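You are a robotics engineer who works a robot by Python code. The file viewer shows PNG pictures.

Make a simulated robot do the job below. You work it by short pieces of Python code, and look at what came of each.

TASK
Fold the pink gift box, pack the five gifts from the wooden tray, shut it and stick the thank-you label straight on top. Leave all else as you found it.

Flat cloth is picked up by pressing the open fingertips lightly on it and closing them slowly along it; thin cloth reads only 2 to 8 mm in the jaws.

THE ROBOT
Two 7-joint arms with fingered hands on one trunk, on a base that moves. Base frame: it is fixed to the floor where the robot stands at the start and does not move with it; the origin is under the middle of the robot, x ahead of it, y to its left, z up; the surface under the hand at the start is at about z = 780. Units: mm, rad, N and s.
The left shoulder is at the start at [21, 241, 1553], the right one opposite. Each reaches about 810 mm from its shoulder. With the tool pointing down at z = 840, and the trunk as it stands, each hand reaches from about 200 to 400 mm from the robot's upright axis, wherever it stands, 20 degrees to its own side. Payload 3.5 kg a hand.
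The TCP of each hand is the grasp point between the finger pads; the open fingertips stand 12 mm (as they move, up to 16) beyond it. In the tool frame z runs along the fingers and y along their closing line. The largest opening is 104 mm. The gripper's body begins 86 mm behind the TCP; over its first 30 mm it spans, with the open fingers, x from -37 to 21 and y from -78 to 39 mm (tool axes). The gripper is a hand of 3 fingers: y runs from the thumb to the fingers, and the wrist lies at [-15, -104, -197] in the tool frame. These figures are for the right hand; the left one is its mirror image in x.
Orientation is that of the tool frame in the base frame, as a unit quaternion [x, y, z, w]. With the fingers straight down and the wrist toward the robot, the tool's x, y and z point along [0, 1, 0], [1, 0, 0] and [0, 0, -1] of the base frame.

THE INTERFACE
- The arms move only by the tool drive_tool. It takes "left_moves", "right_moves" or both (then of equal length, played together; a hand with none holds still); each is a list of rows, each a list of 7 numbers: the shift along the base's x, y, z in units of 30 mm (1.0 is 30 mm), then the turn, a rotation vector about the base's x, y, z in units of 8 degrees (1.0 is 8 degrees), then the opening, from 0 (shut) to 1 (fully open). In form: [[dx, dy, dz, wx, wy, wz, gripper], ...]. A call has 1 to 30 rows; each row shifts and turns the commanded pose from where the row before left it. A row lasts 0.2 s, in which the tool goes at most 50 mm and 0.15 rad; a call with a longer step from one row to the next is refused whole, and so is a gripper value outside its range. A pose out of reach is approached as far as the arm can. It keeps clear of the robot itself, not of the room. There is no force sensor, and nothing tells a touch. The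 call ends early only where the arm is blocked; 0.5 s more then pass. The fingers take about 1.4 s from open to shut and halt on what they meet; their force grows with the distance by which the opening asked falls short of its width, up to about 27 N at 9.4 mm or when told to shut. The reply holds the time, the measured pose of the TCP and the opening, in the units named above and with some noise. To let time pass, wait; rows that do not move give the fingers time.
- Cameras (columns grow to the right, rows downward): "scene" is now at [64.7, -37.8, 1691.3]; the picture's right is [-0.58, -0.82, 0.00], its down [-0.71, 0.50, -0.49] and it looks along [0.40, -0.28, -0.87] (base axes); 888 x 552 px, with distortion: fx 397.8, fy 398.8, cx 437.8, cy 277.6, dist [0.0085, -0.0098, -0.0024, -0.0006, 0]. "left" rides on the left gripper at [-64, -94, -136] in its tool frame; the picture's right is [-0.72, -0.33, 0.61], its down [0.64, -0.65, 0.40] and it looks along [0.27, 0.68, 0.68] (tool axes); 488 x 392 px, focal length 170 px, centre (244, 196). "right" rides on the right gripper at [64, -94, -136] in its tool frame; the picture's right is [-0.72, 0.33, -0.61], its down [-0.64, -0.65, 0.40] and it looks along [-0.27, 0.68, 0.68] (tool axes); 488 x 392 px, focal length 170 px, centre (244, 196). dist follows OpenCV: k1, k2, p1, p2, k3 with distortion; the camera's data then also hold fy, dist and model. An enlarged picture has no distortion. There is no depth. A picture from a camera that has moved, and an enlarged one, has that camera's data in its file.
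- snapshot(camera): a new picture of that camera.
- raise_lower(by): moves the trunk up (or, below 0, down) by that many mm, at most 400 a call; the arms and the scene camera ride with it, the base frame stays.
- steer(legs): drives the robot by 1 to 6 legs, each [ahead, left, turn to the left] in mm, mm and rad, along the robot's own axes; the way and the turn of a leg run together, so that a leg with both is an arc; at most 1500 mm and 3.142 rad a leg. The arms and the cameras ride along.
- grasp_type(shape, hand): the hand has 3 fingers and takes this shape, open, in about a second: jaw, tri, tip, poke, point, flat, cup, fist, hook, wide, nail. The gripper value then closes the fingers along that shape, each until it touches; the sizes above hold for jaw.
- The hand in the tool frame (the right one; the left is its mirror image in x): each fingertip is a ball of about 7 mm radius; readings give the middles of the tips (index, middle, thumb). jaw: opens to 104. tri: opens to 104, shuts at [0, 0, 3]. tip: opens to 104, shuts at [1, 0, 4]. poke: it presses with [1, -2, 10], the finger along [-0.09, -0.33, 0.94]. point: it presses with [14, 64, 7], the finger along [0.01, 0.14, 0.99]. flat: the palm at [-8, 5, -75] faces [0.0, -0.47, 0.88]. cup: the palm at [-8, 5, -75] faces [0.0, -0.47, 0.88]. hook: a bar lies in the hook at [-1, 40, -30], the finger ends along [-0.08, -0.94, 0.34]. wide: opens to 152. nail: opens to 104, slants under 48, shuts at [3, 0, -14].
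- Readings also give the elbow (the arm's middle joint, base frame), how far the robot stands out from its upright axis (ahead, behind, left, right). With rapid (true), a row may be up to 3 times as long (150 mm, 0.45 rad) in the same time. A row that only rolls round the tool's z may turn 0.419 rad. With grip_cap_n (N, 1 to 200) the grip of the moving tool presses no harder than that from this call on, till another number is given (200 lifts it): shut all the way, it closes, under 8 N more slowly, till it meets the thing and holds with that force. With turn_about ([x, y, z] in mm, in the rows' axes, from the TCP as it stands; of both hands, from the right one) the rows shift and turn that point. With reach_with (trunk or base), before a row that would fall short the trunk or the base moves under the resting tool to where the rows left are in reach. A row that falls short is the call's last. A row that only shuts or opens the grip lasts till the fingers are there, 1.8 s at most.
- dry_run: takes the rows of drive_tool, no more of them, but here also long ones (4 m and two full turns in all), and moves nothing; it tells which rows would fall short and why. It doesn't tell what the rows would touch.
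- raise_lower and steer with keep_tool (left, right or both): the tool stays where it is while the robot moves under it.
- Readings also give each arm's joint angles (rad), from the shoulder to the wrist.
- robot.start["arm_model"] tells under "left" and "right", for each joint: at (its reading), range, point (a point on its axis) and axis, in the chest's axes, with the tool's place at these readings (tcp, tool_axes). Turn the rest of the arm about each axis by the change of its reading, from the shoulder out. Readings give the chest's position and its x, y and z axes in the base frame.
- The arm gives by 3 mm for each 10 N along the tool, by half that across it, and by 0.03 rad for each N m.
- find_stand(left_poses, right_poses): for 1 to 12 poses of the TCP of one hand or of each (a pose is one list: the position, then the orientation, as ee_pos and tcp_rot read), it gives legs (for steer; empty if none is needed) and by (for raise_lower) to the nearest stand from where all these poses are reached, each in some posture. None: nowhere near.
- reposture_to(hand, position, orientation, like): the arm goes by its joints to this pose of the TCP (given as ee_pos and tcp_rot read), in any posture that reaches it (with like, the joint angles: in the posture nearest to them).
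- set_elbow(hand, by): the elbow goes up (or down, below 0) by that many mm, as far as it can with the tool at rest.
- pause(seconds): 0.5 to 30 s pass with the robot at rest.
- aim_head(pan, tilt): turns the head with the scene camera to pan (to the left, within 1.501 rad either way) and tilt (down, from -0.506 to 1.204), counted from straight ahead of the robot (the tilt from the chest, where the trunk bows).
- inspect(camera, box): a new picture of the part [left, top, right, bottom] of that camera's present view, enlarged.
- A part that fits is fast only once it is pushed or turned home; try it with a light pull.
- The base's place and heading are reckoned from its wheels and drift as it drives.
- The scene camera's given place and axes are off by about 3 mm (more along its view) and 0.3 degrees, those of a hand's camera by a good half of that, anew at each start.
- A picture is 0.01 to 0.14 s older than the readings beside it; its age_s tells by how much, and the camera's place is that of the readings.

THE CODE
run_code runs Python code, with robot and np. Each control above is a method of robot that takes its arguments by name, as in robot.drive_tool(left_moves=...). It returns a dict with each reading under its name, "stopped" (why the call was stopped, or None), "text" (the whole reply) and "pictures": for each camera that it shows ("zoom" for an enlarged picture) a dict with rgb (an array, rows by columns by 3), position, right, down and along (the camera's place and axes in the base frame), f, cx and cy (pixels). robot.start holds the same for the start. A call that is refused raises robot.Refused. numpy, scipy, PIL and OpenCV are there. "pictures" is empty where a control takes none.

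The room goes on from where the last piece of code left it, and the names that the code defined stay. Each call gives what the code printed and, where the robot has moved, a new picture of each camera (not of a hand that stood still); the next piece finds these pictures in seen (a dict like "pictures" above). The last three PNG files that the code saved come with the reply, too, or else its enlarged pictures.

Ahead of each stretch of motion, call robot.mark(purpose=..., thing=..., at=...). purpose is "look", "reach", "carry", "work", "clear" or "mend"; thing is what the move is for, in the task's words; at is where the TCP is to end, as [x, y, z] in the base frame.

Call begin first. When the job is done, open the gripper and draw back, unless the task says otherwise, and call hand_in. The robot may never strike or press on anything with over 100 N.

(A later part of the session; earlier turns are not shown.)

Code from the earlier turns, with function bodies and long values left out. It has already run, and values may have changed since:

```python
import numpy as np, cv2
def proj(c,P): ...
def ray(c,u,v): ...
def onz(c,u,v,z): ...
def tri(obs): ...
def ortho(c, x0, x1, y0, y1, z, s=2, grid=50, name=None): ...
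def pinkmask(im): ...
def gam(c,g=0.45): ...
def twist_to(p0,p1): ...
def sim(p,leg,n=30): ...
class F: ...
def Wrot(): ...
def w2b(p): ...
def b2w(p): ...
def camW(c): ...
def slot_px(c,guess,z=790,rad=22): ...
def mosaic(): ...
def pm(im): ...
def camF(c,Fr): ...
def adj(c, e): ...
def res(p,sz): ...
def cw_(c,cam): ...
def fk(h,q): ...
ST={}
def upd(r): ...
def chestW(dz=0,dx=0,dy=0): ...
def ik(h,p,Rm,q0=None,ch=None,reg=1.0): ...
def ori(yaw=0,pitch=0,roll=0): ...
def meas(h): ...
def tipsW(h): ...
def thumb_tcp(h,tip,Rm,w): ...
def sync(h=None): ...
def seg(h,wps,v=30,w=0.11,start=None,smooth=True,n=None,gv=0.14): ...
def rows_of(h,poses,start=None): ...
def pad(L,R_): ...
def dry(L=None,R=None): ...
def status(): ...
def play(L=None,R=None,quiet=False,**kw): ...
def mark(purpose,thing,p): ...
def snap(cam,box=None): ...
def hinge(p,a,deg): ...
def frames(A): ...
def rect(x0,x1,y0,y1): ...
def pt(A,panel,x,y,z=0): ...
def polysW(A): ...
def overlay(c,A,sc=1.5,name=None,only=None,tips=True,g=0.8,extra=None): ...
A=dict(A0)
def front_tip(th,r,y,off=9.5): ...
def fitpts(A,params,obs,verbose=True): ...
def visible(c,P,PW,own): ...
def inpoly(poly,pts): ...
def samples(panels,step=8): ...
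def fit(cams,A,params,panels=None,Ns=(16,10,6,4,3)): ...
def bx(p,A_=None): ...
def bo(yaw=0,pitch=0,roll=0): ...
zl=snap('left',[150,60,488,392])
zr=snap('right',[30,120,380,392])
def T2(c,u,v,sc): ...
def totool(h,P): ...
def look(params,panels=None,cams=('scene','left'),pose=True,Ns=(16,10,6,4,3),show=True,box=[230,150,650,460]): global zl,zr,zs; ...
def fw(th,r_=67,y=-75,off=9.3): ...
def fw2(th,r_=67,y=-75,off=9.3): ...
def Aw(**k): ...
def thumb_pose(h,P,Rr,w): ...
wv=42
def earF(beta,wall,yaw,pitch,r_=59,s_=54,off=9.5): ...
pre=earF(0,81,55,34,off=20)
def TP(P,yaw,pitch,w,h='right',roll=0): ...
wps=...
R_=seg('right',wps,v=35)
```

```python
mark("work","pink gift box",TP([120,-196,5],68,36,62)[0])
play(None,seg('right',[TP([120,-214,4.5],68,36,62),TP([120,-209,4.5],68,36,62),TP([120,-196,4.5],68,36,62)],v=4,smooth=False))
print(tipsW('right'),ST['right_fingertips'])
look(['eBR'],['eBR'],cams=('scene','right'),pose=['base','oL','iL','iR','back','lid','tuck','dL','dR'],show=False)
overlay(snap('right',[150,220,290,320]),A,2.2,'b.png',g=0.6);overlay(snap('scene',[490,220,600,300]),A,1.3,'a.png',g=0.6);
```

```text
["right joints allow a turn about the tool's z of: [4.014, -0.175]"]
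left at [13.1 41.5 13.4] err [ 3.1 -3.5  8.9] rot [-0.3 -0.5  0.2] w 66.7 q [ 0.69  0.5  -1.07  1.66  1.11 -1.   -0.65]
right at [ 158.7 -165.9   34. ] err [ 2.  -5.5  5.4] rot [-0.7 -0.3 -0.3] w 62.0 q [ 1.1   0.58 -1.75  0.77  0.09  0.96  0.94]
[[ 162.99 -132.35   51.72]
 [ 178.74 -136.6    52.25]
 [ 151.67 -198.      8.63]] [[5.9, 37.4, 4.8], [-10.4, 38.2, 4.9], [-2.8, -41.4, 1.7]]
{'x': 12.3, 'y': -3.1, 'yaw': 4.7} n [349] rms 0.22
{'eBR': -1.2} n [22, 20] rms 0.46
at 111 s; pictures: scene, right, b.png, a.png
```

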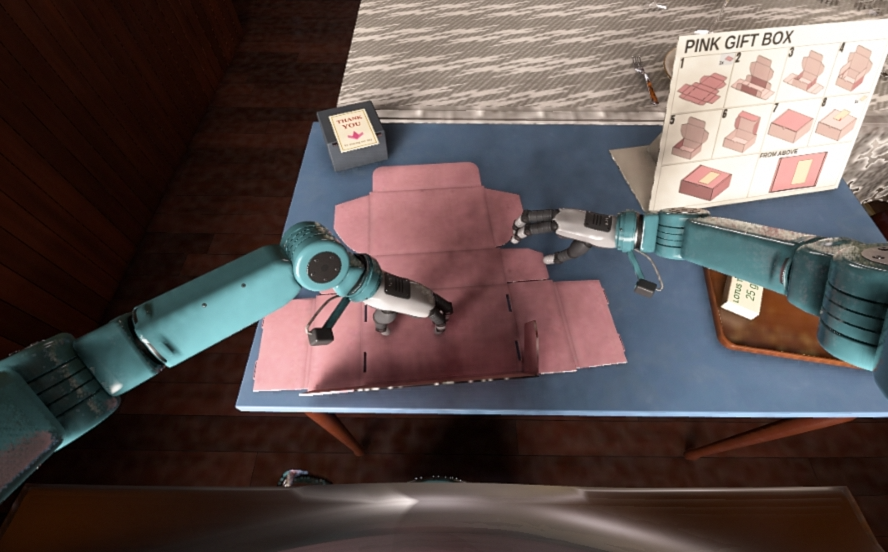

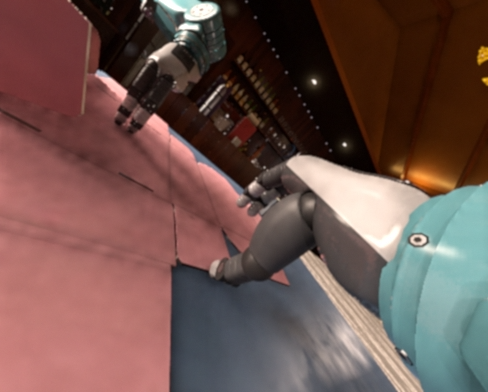

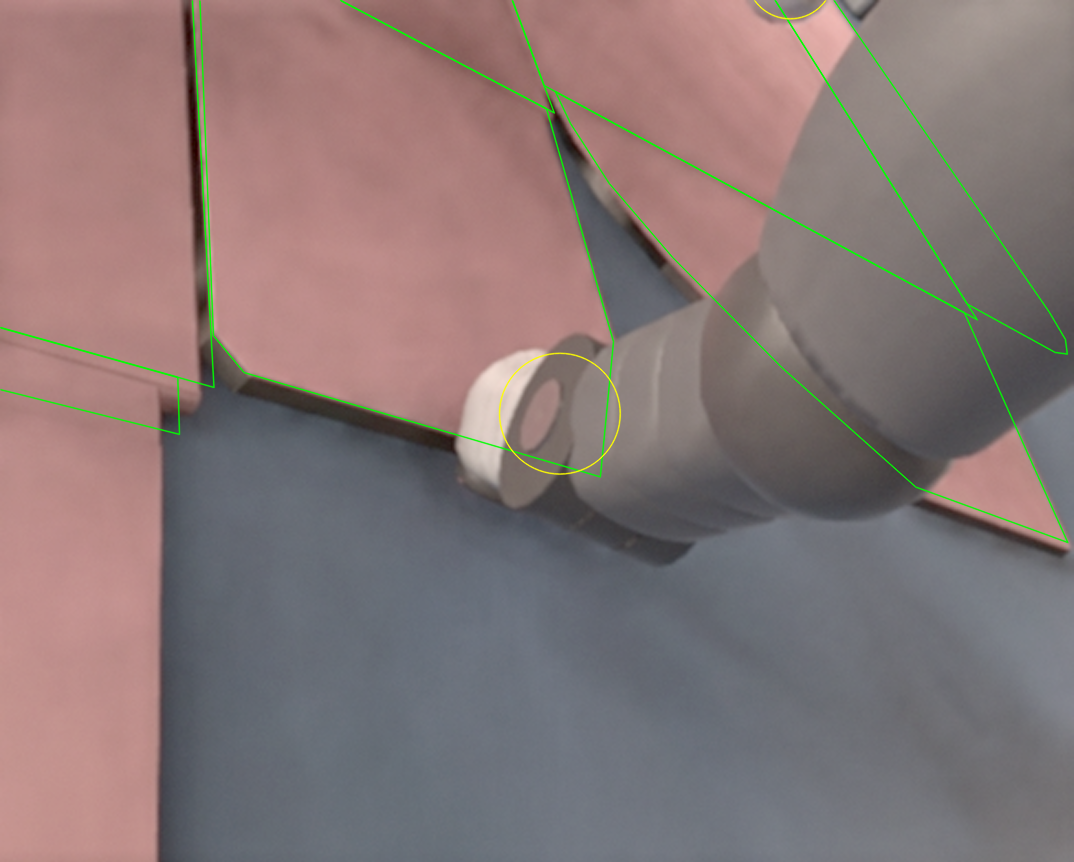

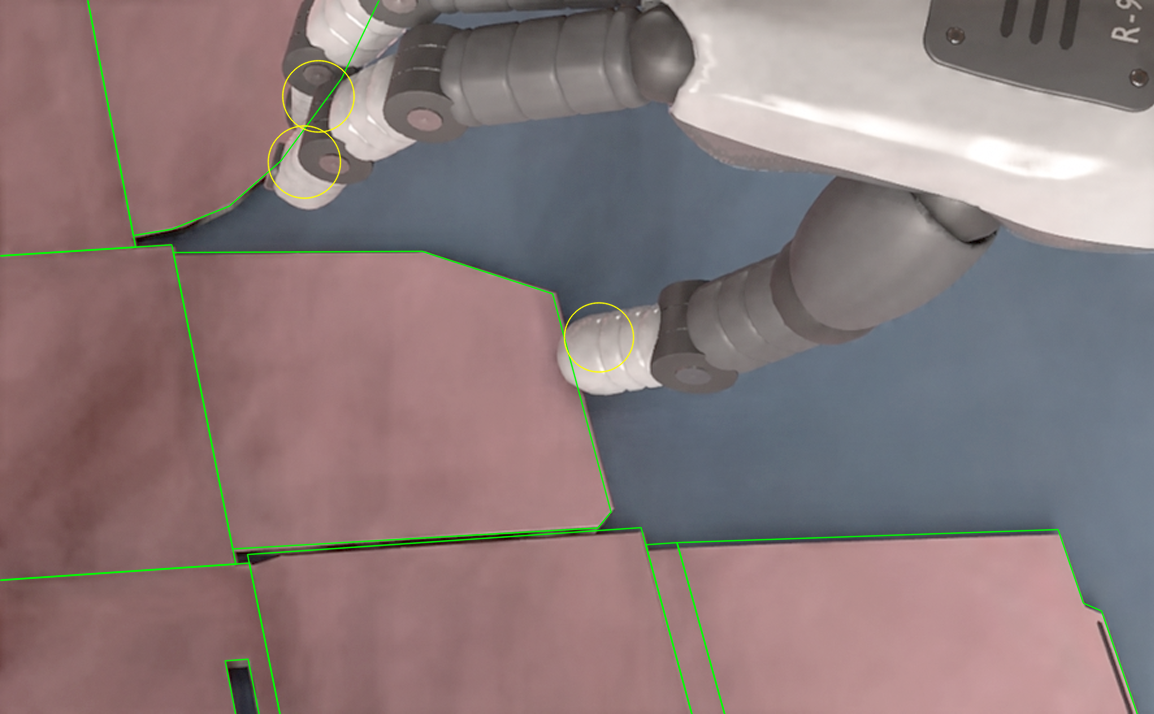

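```python
play(None,seg('right',[TP([120,-201,8],68,36,62),TP([120,-202,14],68,36,62),TP([120,-200,24],68,36,62),TP([120,-197,32],68,36,62)],v=4,smooth=False))
print(tipsW('right'),ST['right_fingertips'])
A['eBR']=10
look(['eBR'],['eBR'],cams=('scene','right'),pose=['base','oL','iL','iR','back','lid','tuck','dL','dR'],show=False)
overlay(snap('right',[150,220,290,320]),A,2.2,'b.png',g=0.6);overlay(snap('scene',[490,220,600,300]),A,1.3,'a.png',g=0.6);
```

```text
["right joints allow a turn about the tool's z of: [4.189, -0.524]"]
left at [13.2 41.4 13.4] err [ 3.2 -3.6  8.9] rot [-0.3 -0.4  0.2] w 66.7 q [ 0.69  0.5  -1.07  1.66  1.11 -1.   -0.65]
right at [ 158.2 -165.    56.4] err [ 1.4 -3.8  0.3] rot [-0.4 -0.1 -0.3] w 63.6 q [ 1.14  0.65 -1.75  0.91  0.08  0.9   0.97]
[[ 162.56 -131.52   74.26]
 [ 178.3  -135.78   74.7 ]
 [ 147.74 -194.84   30.16]] [[5.9, 37.4, 4.8], [-10.4, 38.2, 4.9], [1.0, -41.0, 2.9]]
{'x': 12.3, 'y': -3.0, 'yaw': 4.7} n [366] rms 0.19
{'eBR': 17.2} n [24, 26] rms 0.23
at 113 s; pictures: scene, right, b.png, a.png
```

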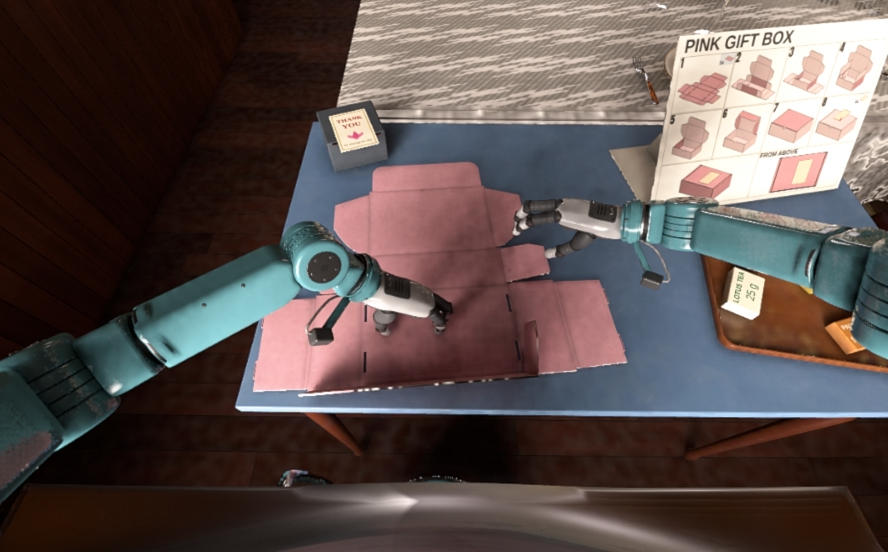

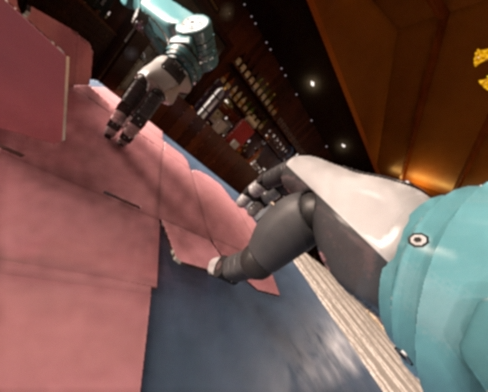

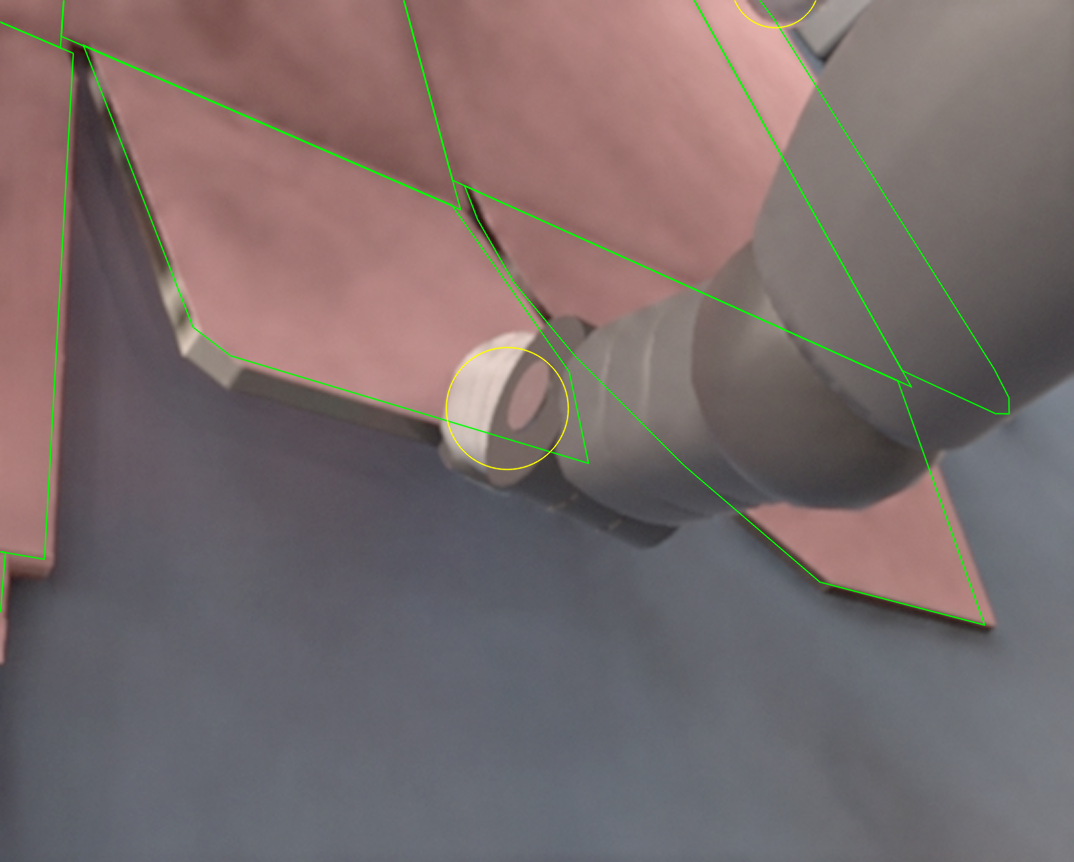

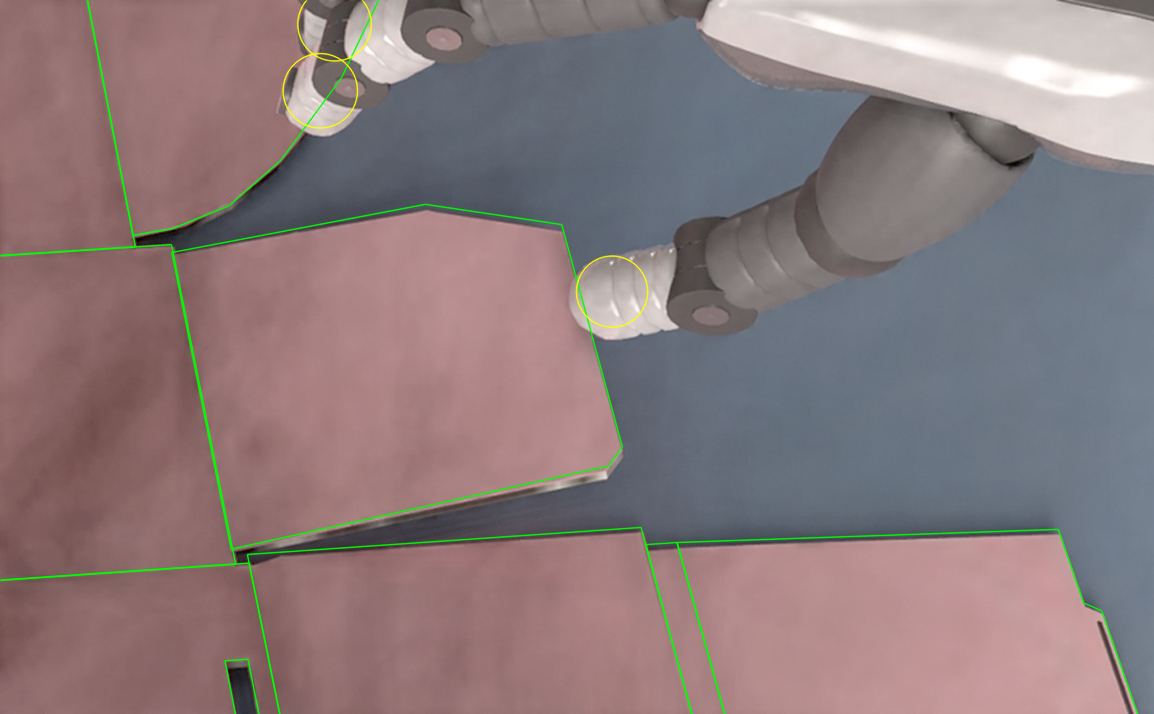

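```python
def earB(beta,s=-1,h='right',x=120,yaw=68,pitch=36,w=62):
    b=np.radians(beta);rad=np.array([0,s*np.cos(b),np.sin(b)]);nrm=np.array([0,s*np.sin(b),-np.cos(b)]);H=np.array([x,s*125.3,-0.8])
    p1=H+77.2*rad+[0,s*3.3,8]-3.5*rad+[0,-s*1.0,0.5]
    p2=H+68*rad+9.3*nrm
    k=np.clip((beta-105)/40,0,1)
    return TP(p1*(1-k)+p2*k,-s*yaw,pitch,w,h)
wps=[earB(b) for b in (30,45,60,75,90,105,120,135,149)]
mark("work","pink gift box",wps[-1][0])
R_=seg('right',wps,v=11);dry(None,R_);play(None,R_);upd(robot.pause(seconds=5))
print(tipsW('right'),ST['right_fingertips'])
A['eBR']=145
look(['eBR'],['eBR'],cams=('scene','right'),pose=['base','oL','iL','iR','back','lid','tuck','dL'])
overlay(snap('right',[100,170,330,350]),A,2.2,'b.png',g=0.6);
```

```text
DRY 15 every row is in reach
right fingertips at the last pose, as now bent (base frame): [[598.0, -448.0, 867.0], [606.0, -433.0, 868.0], [656.0, -475.0, 822.0]]
["right joints allow a turn about the tool's z of: [4.363, -1.047]"]
left at [13.2 41.5 13.4] err [ 3.2 -3.5  8.9] rot [-0.3 -0.4  0.2] w 66.7 q [ 0.69  0.5  -1.07  1.66  1.11 -1.   -0.65]
right at [146.2 -38.5  68.3] err [-0.5 -2.2  2. ] rot [-0.1 -0.3 -0.3] w 67.8 q [ 1.14  0.54 -1.71  1.16  0.06  0.54  0.99]
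[[149.33  -4.04  86.57]
 [164.87  -7.64  85.78]
 [136.31 -64.9   41.56]] [[5.5, 37.7, 3.5], [-10.4, 38.2, 4.9], [-0.2, -38.9, 3.6]]
{'x': 12.5, 'y': -3.0, 'yaw': 4.9} n [315] rms 0.21
{'eBR': 148.6} n [25, 29] rms 0.27
at 122 s; pictures: scene, right, a.png, b.png
```

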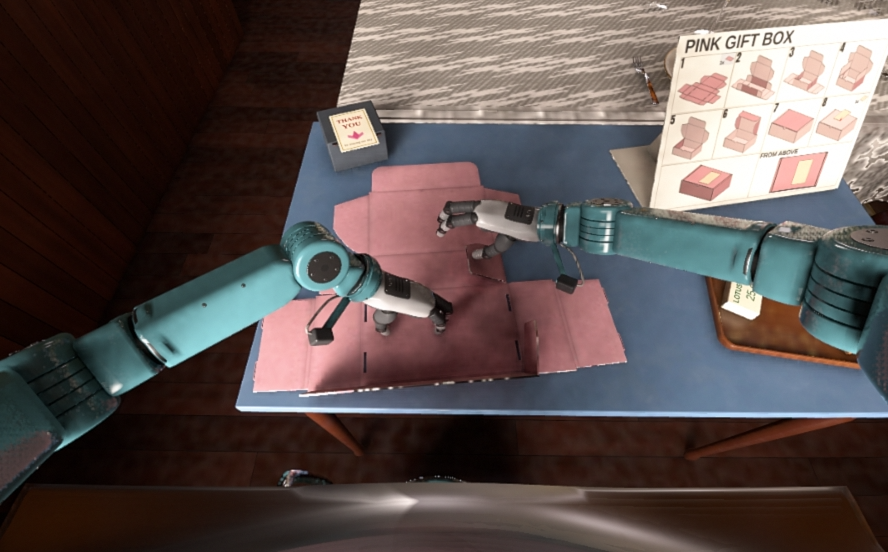

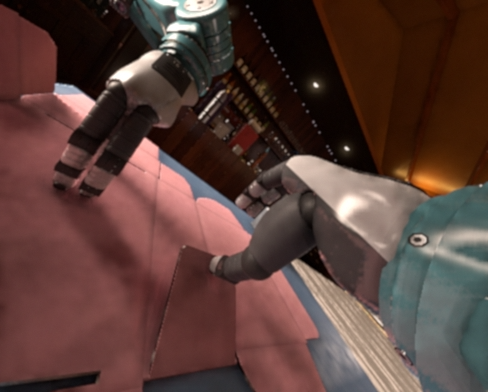

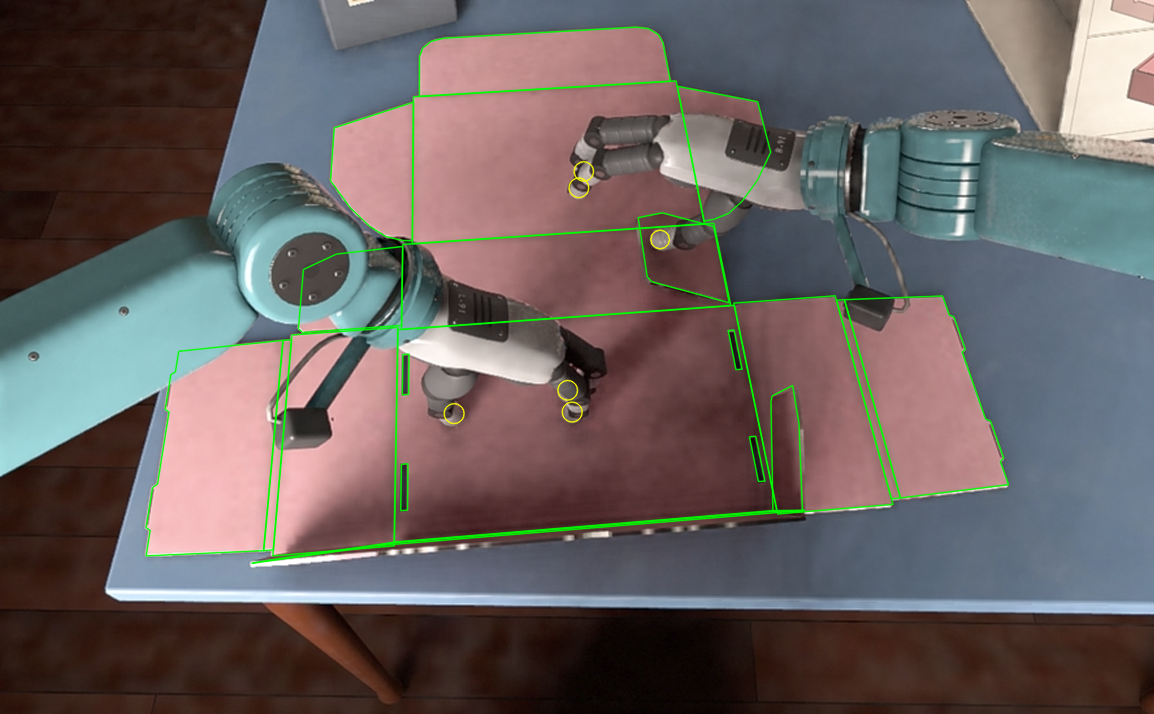

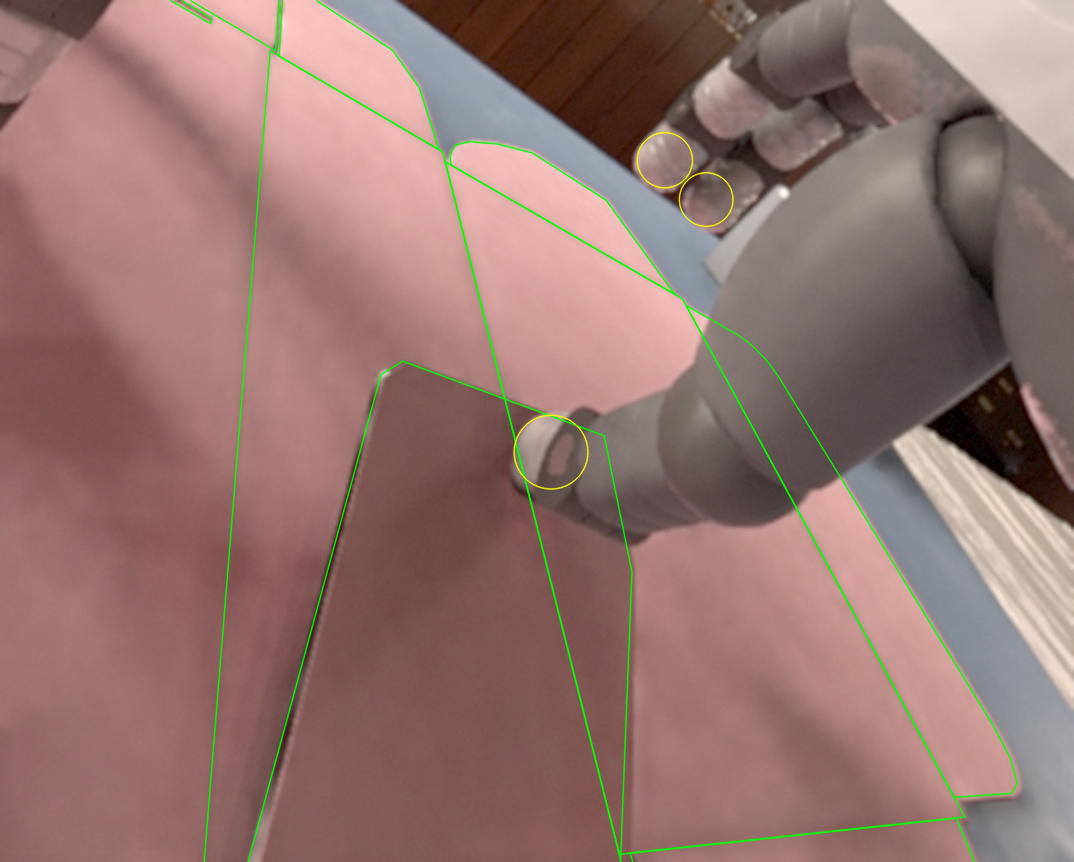

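```python
def earB_face(beta,s=-1,h='right',x=120,yaw=68,pitch=36,w=62,r_=68):
    b=np.radians(beta);rad=np.array([0,s*np.cos(b),np.sin(b)]);nrm=np.array([0,s*np.sin(b),-np.cos(b)])
    return TP(np.array([x,s*125.3,-0.8])+r_*rad+9.3*nrm,-s*yaw,pitch,w,h)
wps=[earB_face(b)+(15,) for b in (130,110,90,75)]+[TP([100,-200,62],68,36,62),TP([30,-285,35],68,36,62),TP([-2,-301,14],68,36,62)+(18,)]
mark("reach","pink gift box",wps[-1][0])
R_=seg('right',wps,v=35);dry(None,R_);play(None,R_)
A['eBR']=86
look(['eBR','front','eFR'],['eBR','front','eFR'],cams=('scene','left'),pose=['base','oL','iL','iR','back','lid','tuck','dL'])
print(tipsW('right'));overlay(snap('right',[130,200,310,340]),A,2.2,'b.png',g=0.6);
```

```text
DRY 13 every row is in reach
right fingertips at the last pose, as now bent (base frame): [[808.0, -599.0, 840.0], [816.0, -584.0, 840.0], [866.0, -625.0, 795.0]]
["right joints allow a turn about the tool's z of: [1.047, -4.014]"]
left at [13.2 41.6 13.4] err [ 3.2 -3.4  8.9] rot [-0.3 -0.4  0.2] w 66.7 q [ 0.69  0.5  -1.07  1.66  1.11 -1.   -0.64]
right at [  43.7 -276.7   38.8] err [-1.4 -2.2  0.7] rot [-0.1 -0.3 -0.3] w 63.4 q [ 0.99  1.03 -1.73  1.19  0.09  1.    0.78]
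{'x': 12.6, 'y': -2.7, 'yaw': 4.9} n [327] rms 0.22
{'eBR': 87.5, 'front': 71.9, 'eFR': 83.3} n [108, 38] rms 0.36
[[  48.01 -243.92   58.08]
 [  63.56 -247.49   57.35]
 [  35.03 -304.56   12.79]]
at 125 s; pictures: scene, right, a.png, b.png
```

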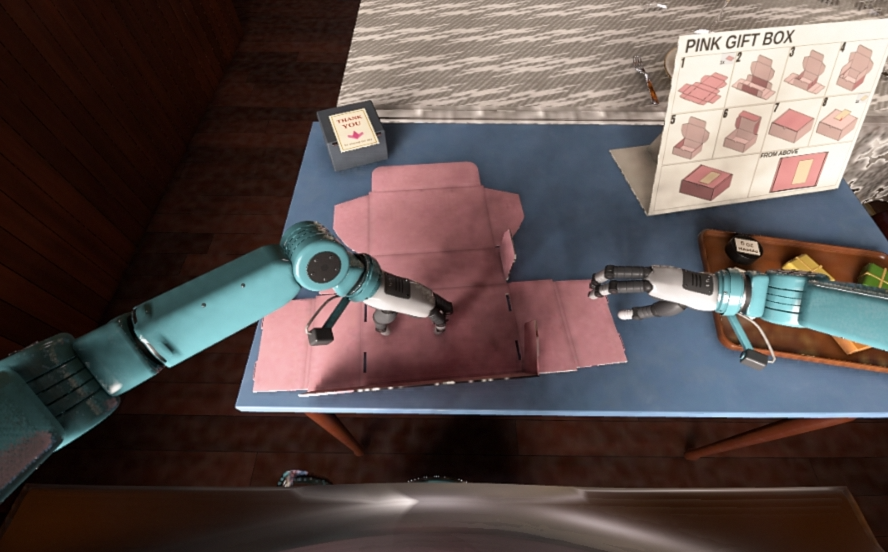

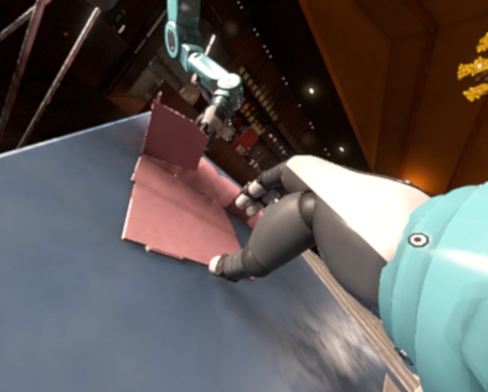

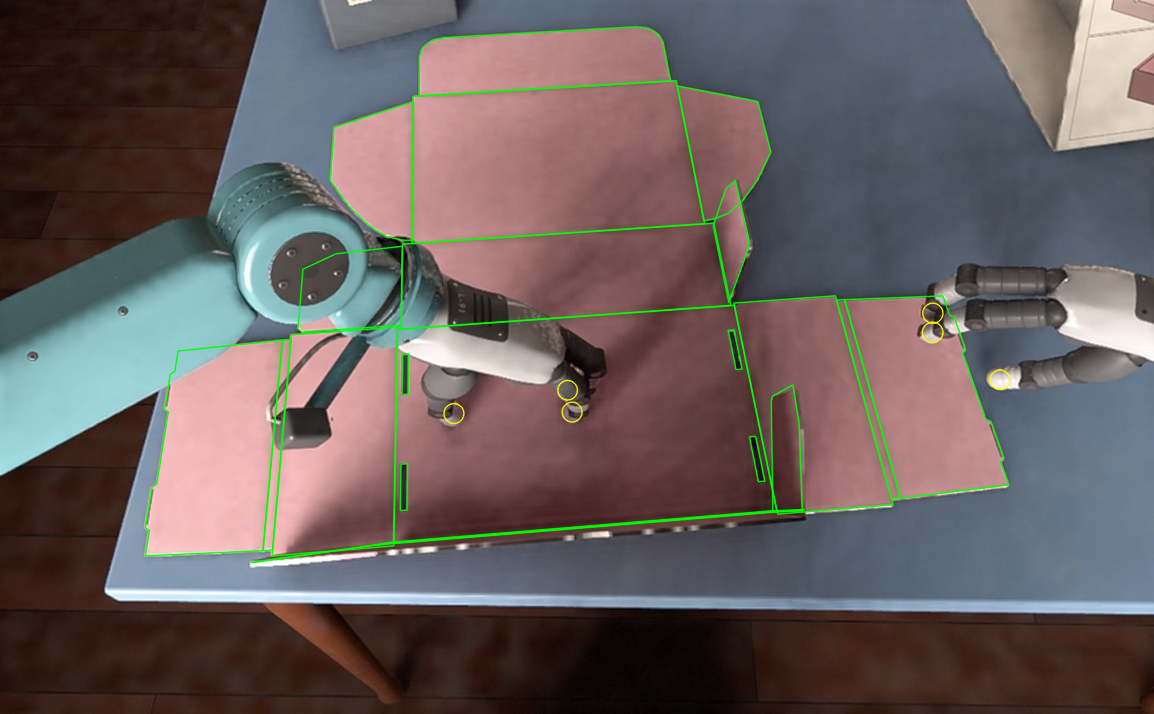

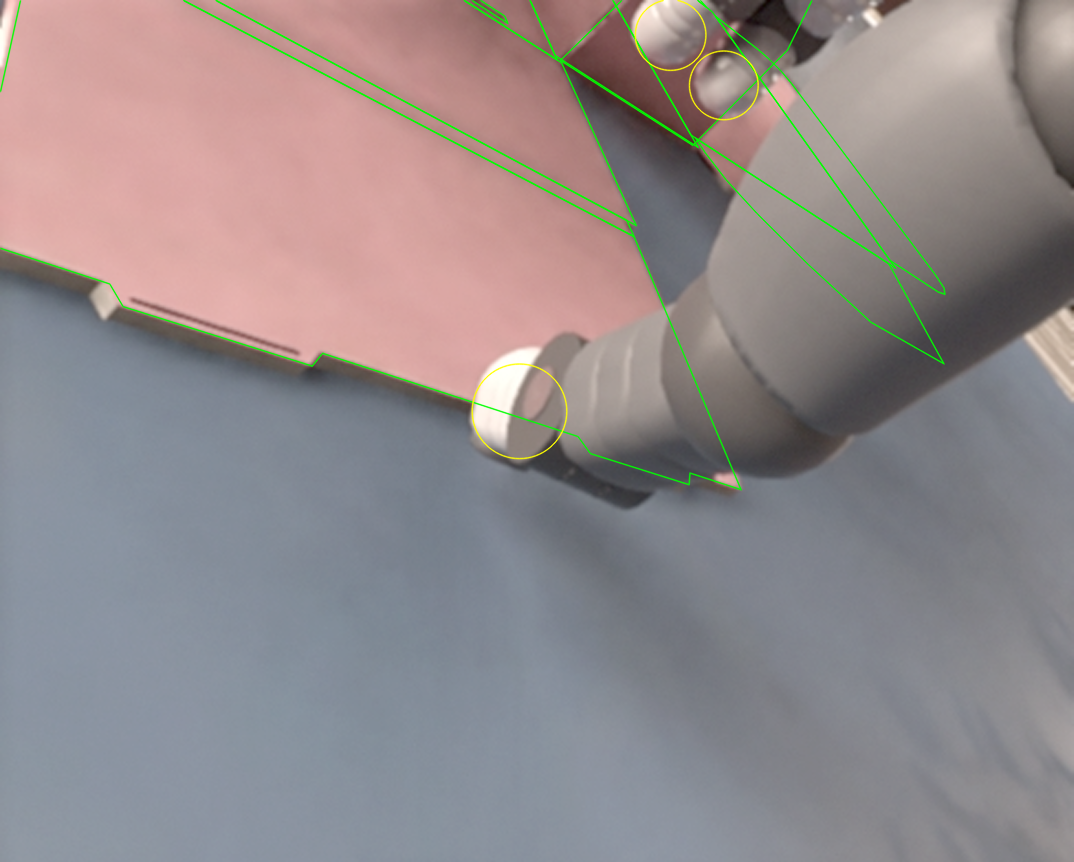

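```python
def side_tip(al,ph,s=-1,d=76.2):
    a=np.radians(al);b=np.radians(al+ph/2);c=np.radians(al+ph)
    u=79*np.cos(a)+6.3*np.cos(b)+d*np.cos(c);z=-0.8+79*np.sin(a)+6.3*np.sin(b)+d*np.sin(c)
    return np.array([0,s*(128+u),z]),np.array([0,s*np.cos(c),np.sin(c)]),np.array([0,s*np.sin(c),-np.cos(c)])
def sideP(al,ph,s=-1,h='right',x=-2,yaw=68,pitch=36,w=62):
    E,rad,nrm=side_tip(al,ph,s);E=E+[x,0,0]
    p1=E+[0,s*3.3,8]-3.5*rad+[0,-s*1.5,0.5];p2=E-9*rad+9.3*nrm
    k=np.clip((al+ph-105)/45,0,1)
    return TP(p1*(1-k)+p2*k,-s*yaw,pitch,w,h)
mark("work","pink gift box",sideP(6,12)[0])
play(None,seg('right',[TP([-2,-298,5.5],68,36,62),TP([-2,-284,5.5],68,36,62),TP([-2,-287,9],68,36,62),sideP(1.5,3),sideP(3.5,7),sideP(6,12)],v=4,smooth=False))
A.update(oR=6,bR=6,iR=6)
look(['oR','bR','iR'],['oR','iR'],cams=('scene','right'),pose=['base','oL','iL','back','lid','tuck','dL'])
print(tipsW('right'));overlay(snap('right',[110,180,310,340]),A,2.2,'b.png',g=0.6);
```

```text
["right joints allow a turn about the tool's z of: [0.873, -4.189]"]
left at [13.2 41.5 13.4] err [ 3.2 -3.5  8.9] rot [-0.3 -0.4  0.2] w 66.7 q [ 0.69  0.5  -1.07  1.66  1.11 -1.   -0.64]
right at [  44.5 -260.6   64.3] err [ 1.  -3.6  0.4] rot [-0.5 -0.2 -0. ] w 61.3 q [ 1.07  1.09 -1.77  1.34  0.09  0.91  0.81]
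{'x': 13.1, 'y': -3.9, 'yaw': 5.1} n [286] rms 0.11
{'oR': 1.9, 'bR': 19.4, 'iR': -3.0} n [70, 95] rms 0.33
[[  48.77 -227.7    83.32]
 [  64.33 -231.21   82.56]
 [  35.63 -290.53   38.47]]
at 128 s; pictures: scene, right, a.png, b.png
```

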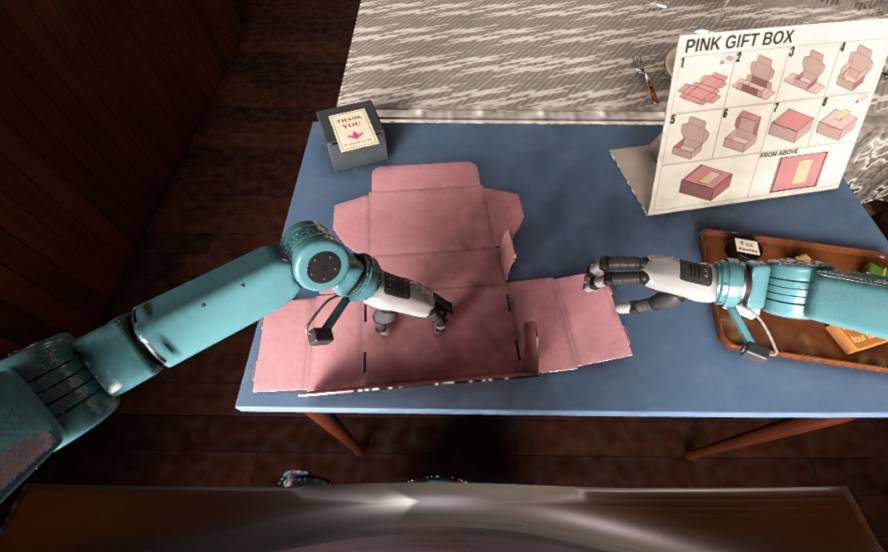

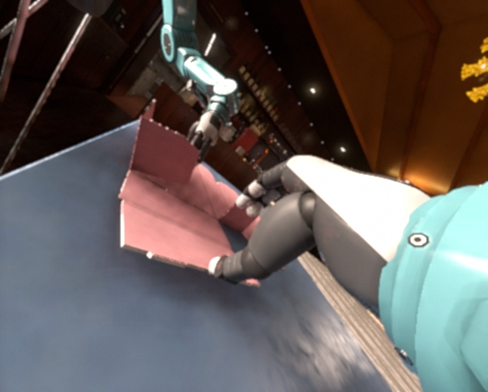

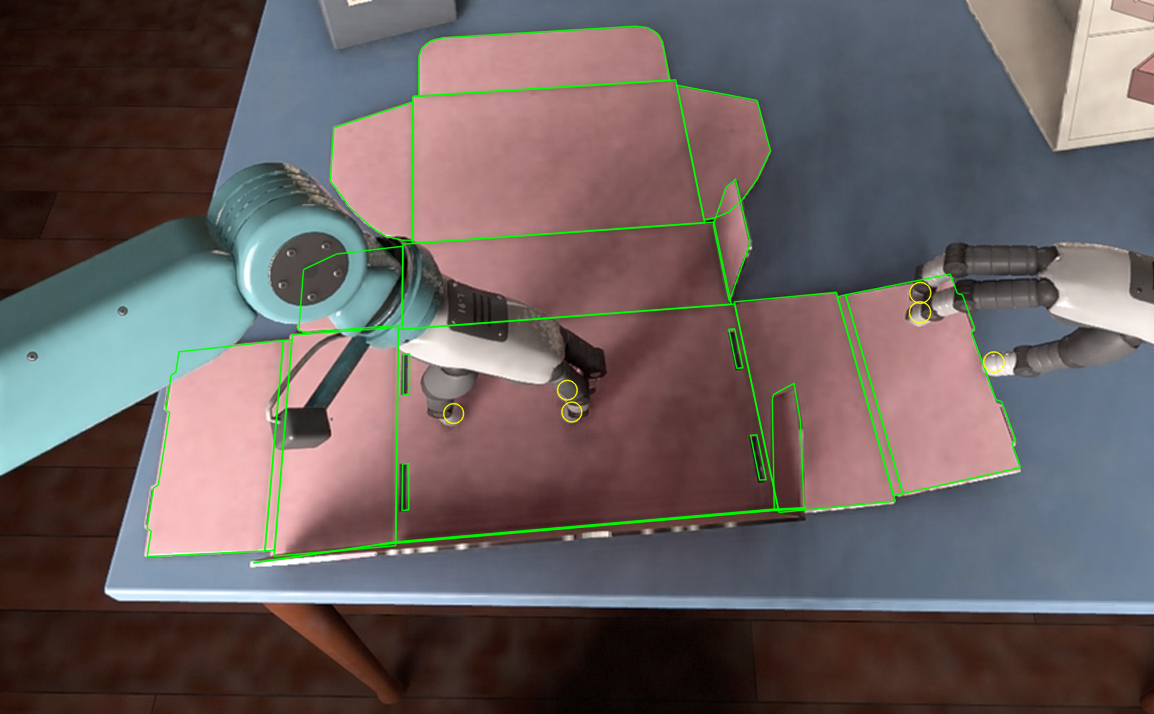

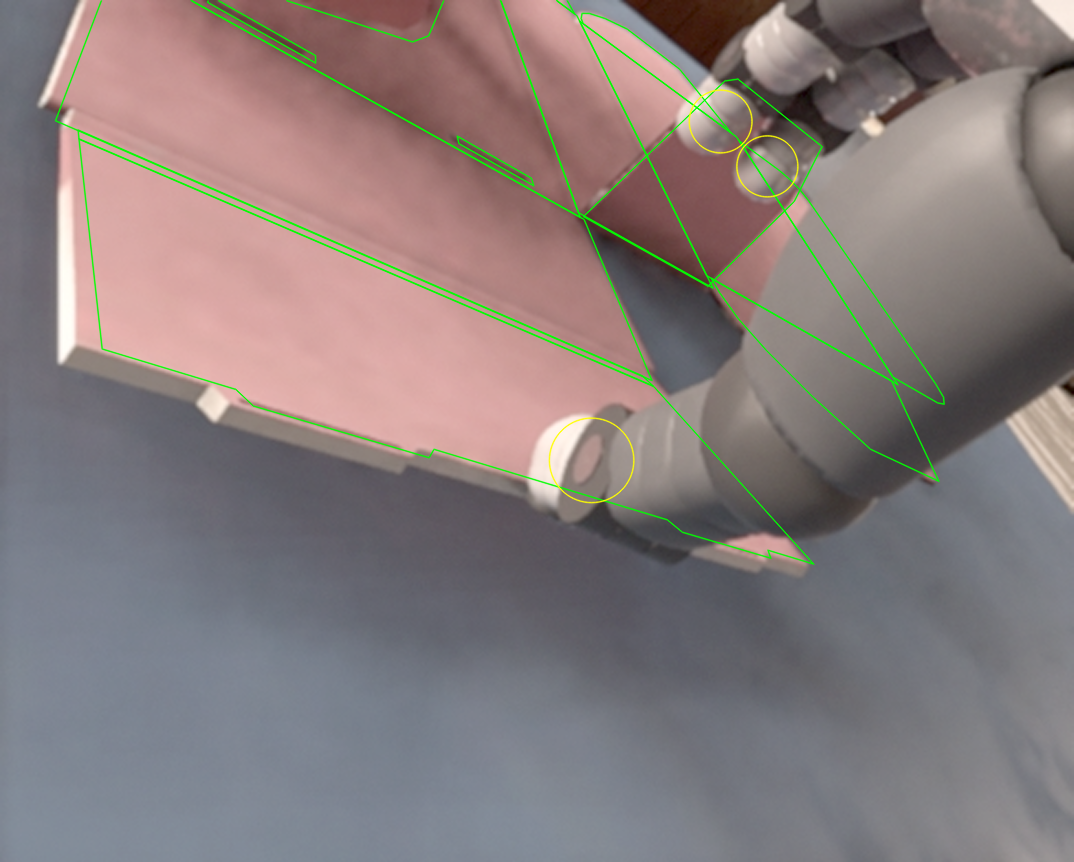

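```python
_frames=frames
def frames(A):
    B=dict(A)
    for S in 'LR': B['b'+S]=B.get('p'+S,0)/2+B.get('q'+S,0);B['i'+S]=B.get('p'+S,0)/2-B.get('q'+S,0)
    return _frames(B)
A.update(x=12.6,y=-2.8,yaw=4.9,pL=0,qL=0,qR=0,oR=6,pR=12)
wps=[sideP(a,p) for a,p in((12,24),(20,39),(29,53),(39,66),(50,77),(62,85),(74,90))]
mark("work","pink gift box",wps[-1][0])
R_=seg('right',wps,v=15);dry(None,R_);play(None,R_);upd(robot.pause(seconds=4))
A.update(oR=74,pR=90)
look(['oR','pR'],['oR','iR'],cams=('scene','right','left'),pose=['base','oL','iL','back','lid','tuck','dL'])
print(tipsW('right'));overlay(zr,A,2.2,'b.png',g=0.6);overlay(zl,A,2.2,'c.png',g=0.6);
```

```text
DRY 17 every row is in reach
right fingertips at the last pose, as now bent (base frame): [[593.0, -570.0, 934.0], [602.0, -555.0, 934.0], [652.0, -596.0, 889.0]]
["right joints allow a turn about the tool's z of: [2.443, -4.363]"]
left at [13.1 41.6 13.4] err [ 3.1 -3.4  8.9] rot [-0.3 -0.4  0.2] w 66.8 q [ 0.69  0.5  -1.07  1.66  1.11 -1.   -0.64]
right at [ 26.7 -60.8 132.7] err [ 0.  -1.9  0.5] rot [-0.  -0.3 -0.1] w 61.2 q [ 1.13  0.94 -1.7   1.9  -0.01  0.2   1.  ]
{'x': 13.2, 'y': -4.5, 'yaw': 5.2} n [283] rms 0.19
{'oR': 75.8, 'pR': 98.2} n [3, 31, 20] rms 0.4
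[[ 30.85 -28.28 152.03]
 [ 46.4  -31.8  151.28]
 [ 17.64 -89.48 106.9 ]]
at 136 s; pictures: scene, right, a.png, b.png, c.png
```

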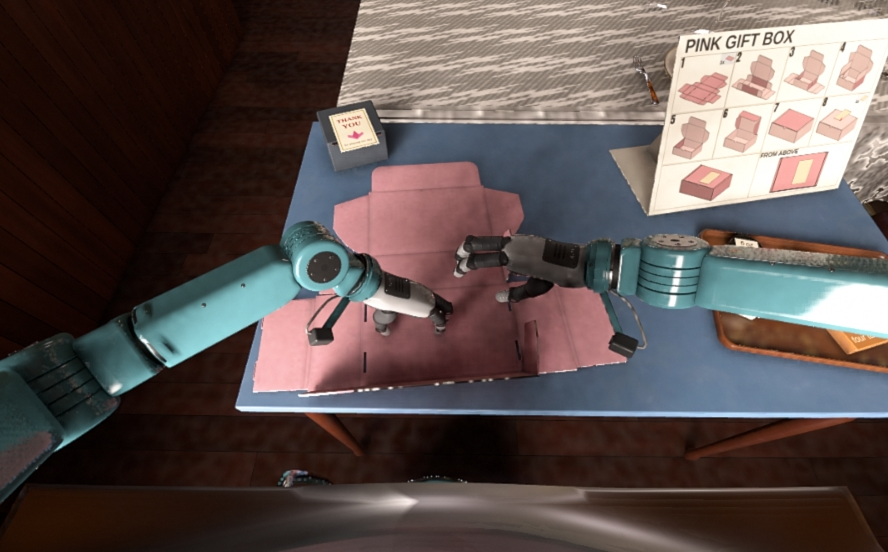

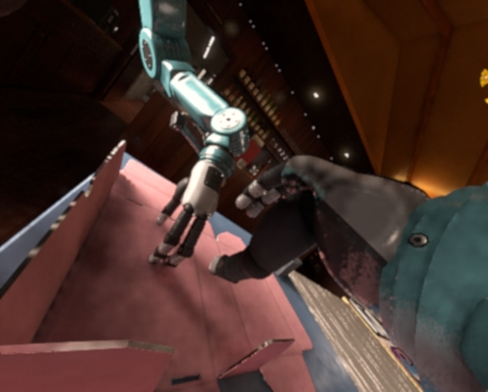

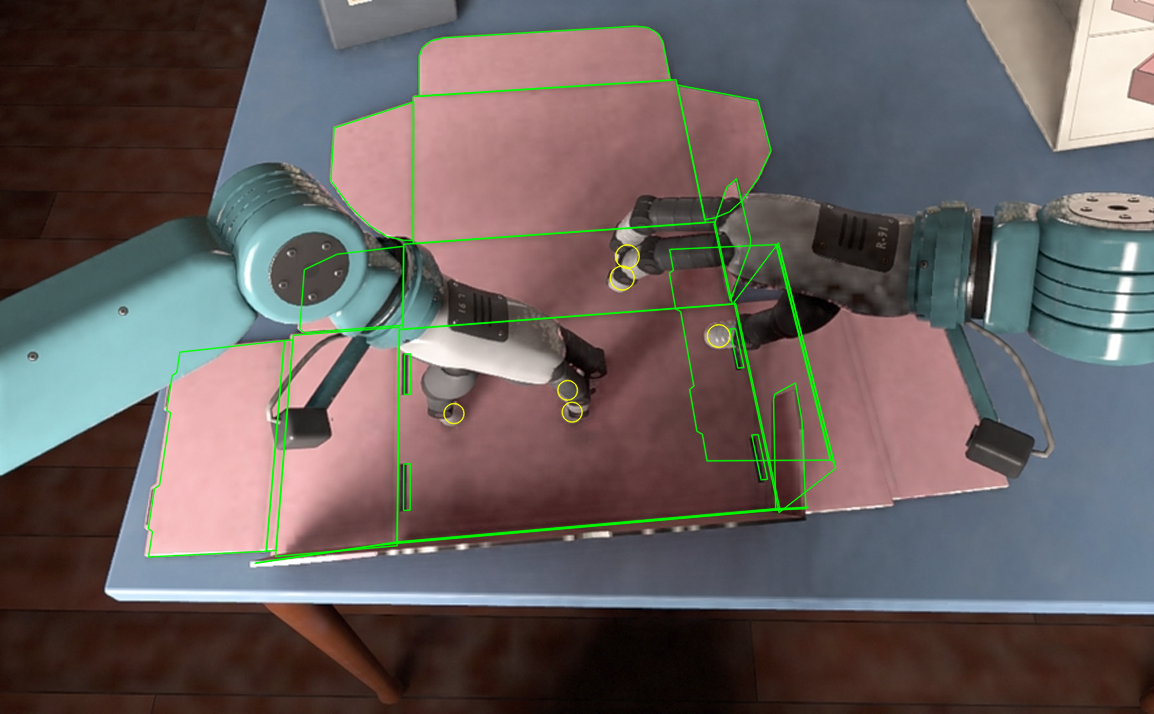

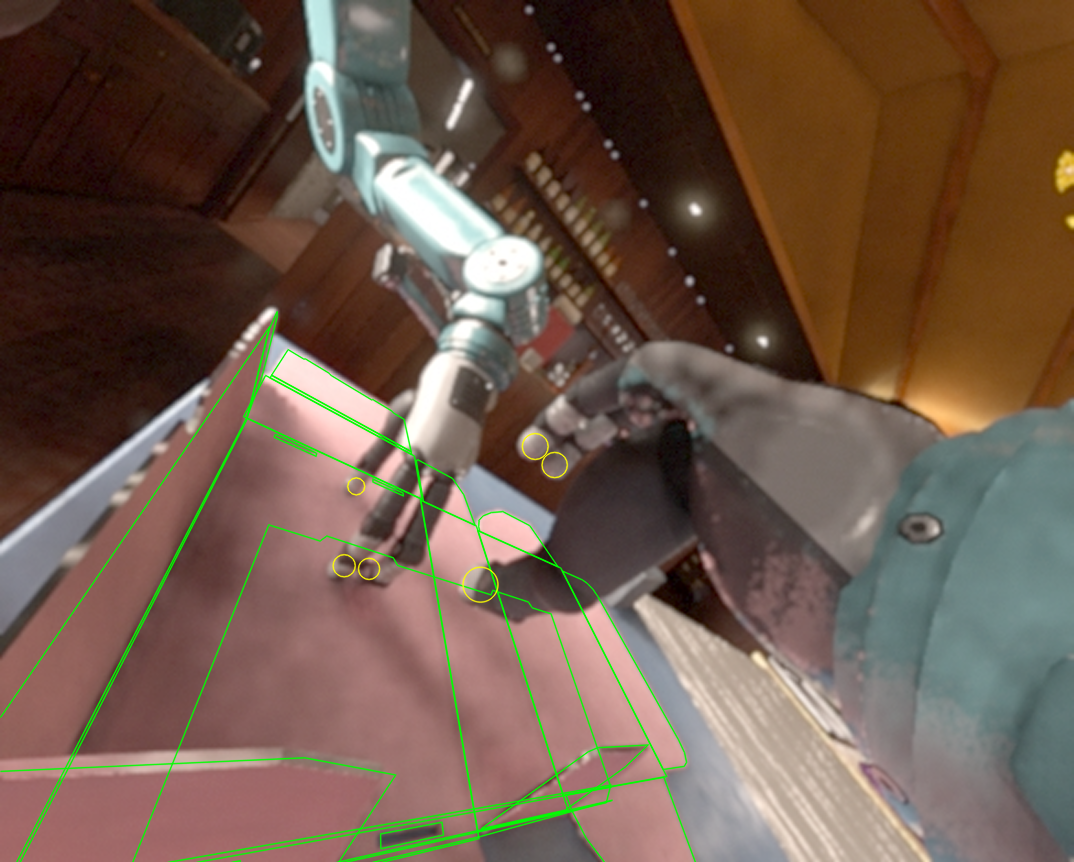

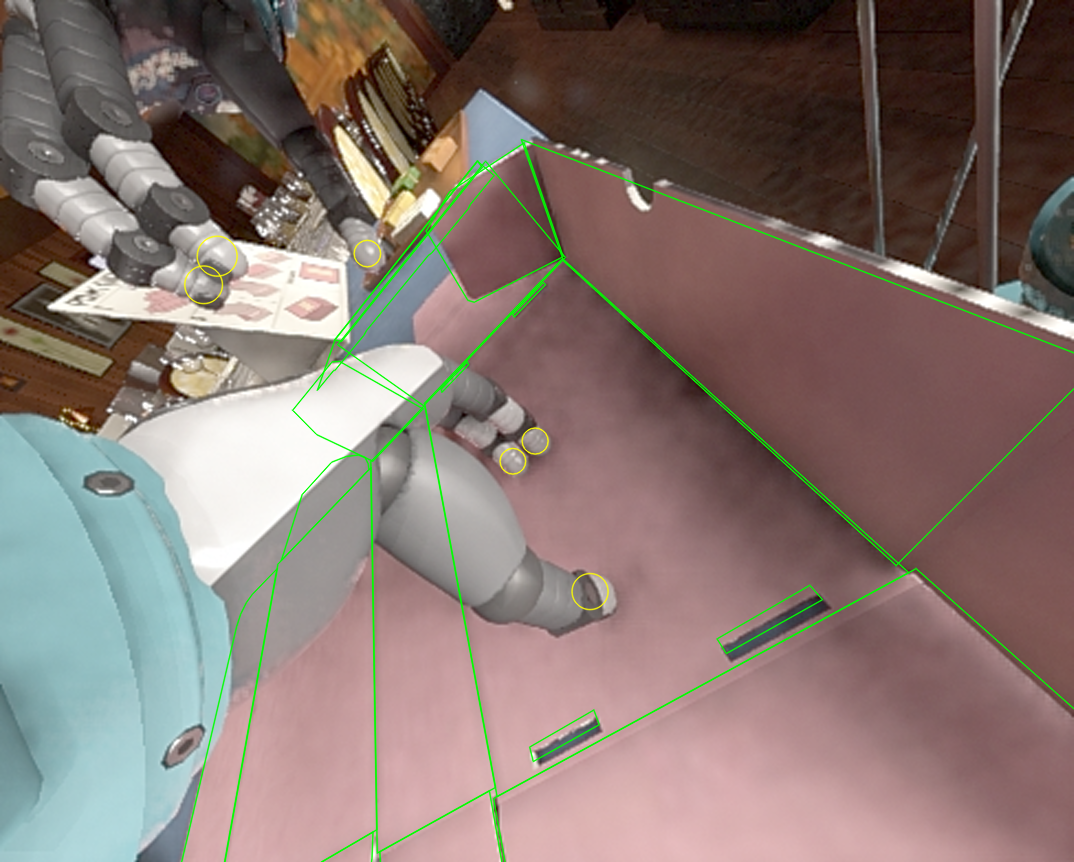

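```python
A.update(x=12.6,y=-2.8,yaw=4.9,oR=1,pR=2)
look(['oR','pR'],['oR','iR'],cams=('scene',),pose=['base','oL','iL','oR','back','lid','tuck','dL'],Ns=(8,5,3),show=False)
z=snap('scene',[520,270,660,385]);fit([z],A,['oR','pR'],['oR','iR'],Ns=(10,6,3));overlay(z,A,1.4,'a.png',g=0.6);overlay(z,None,1.4,'b.png',g=0.6);
```

```text
{'x': 13.1, 'y': -4.3, 'yaw': 5.2} n [307] rms 0.19
{'oR': -7.4, 'pR': 6.1} n [36] rms 0.37
{'oR': -6.7, 'pR': 5.6} n [25] rms 0.36
at 136 s; pictures: a.png, b.png
```

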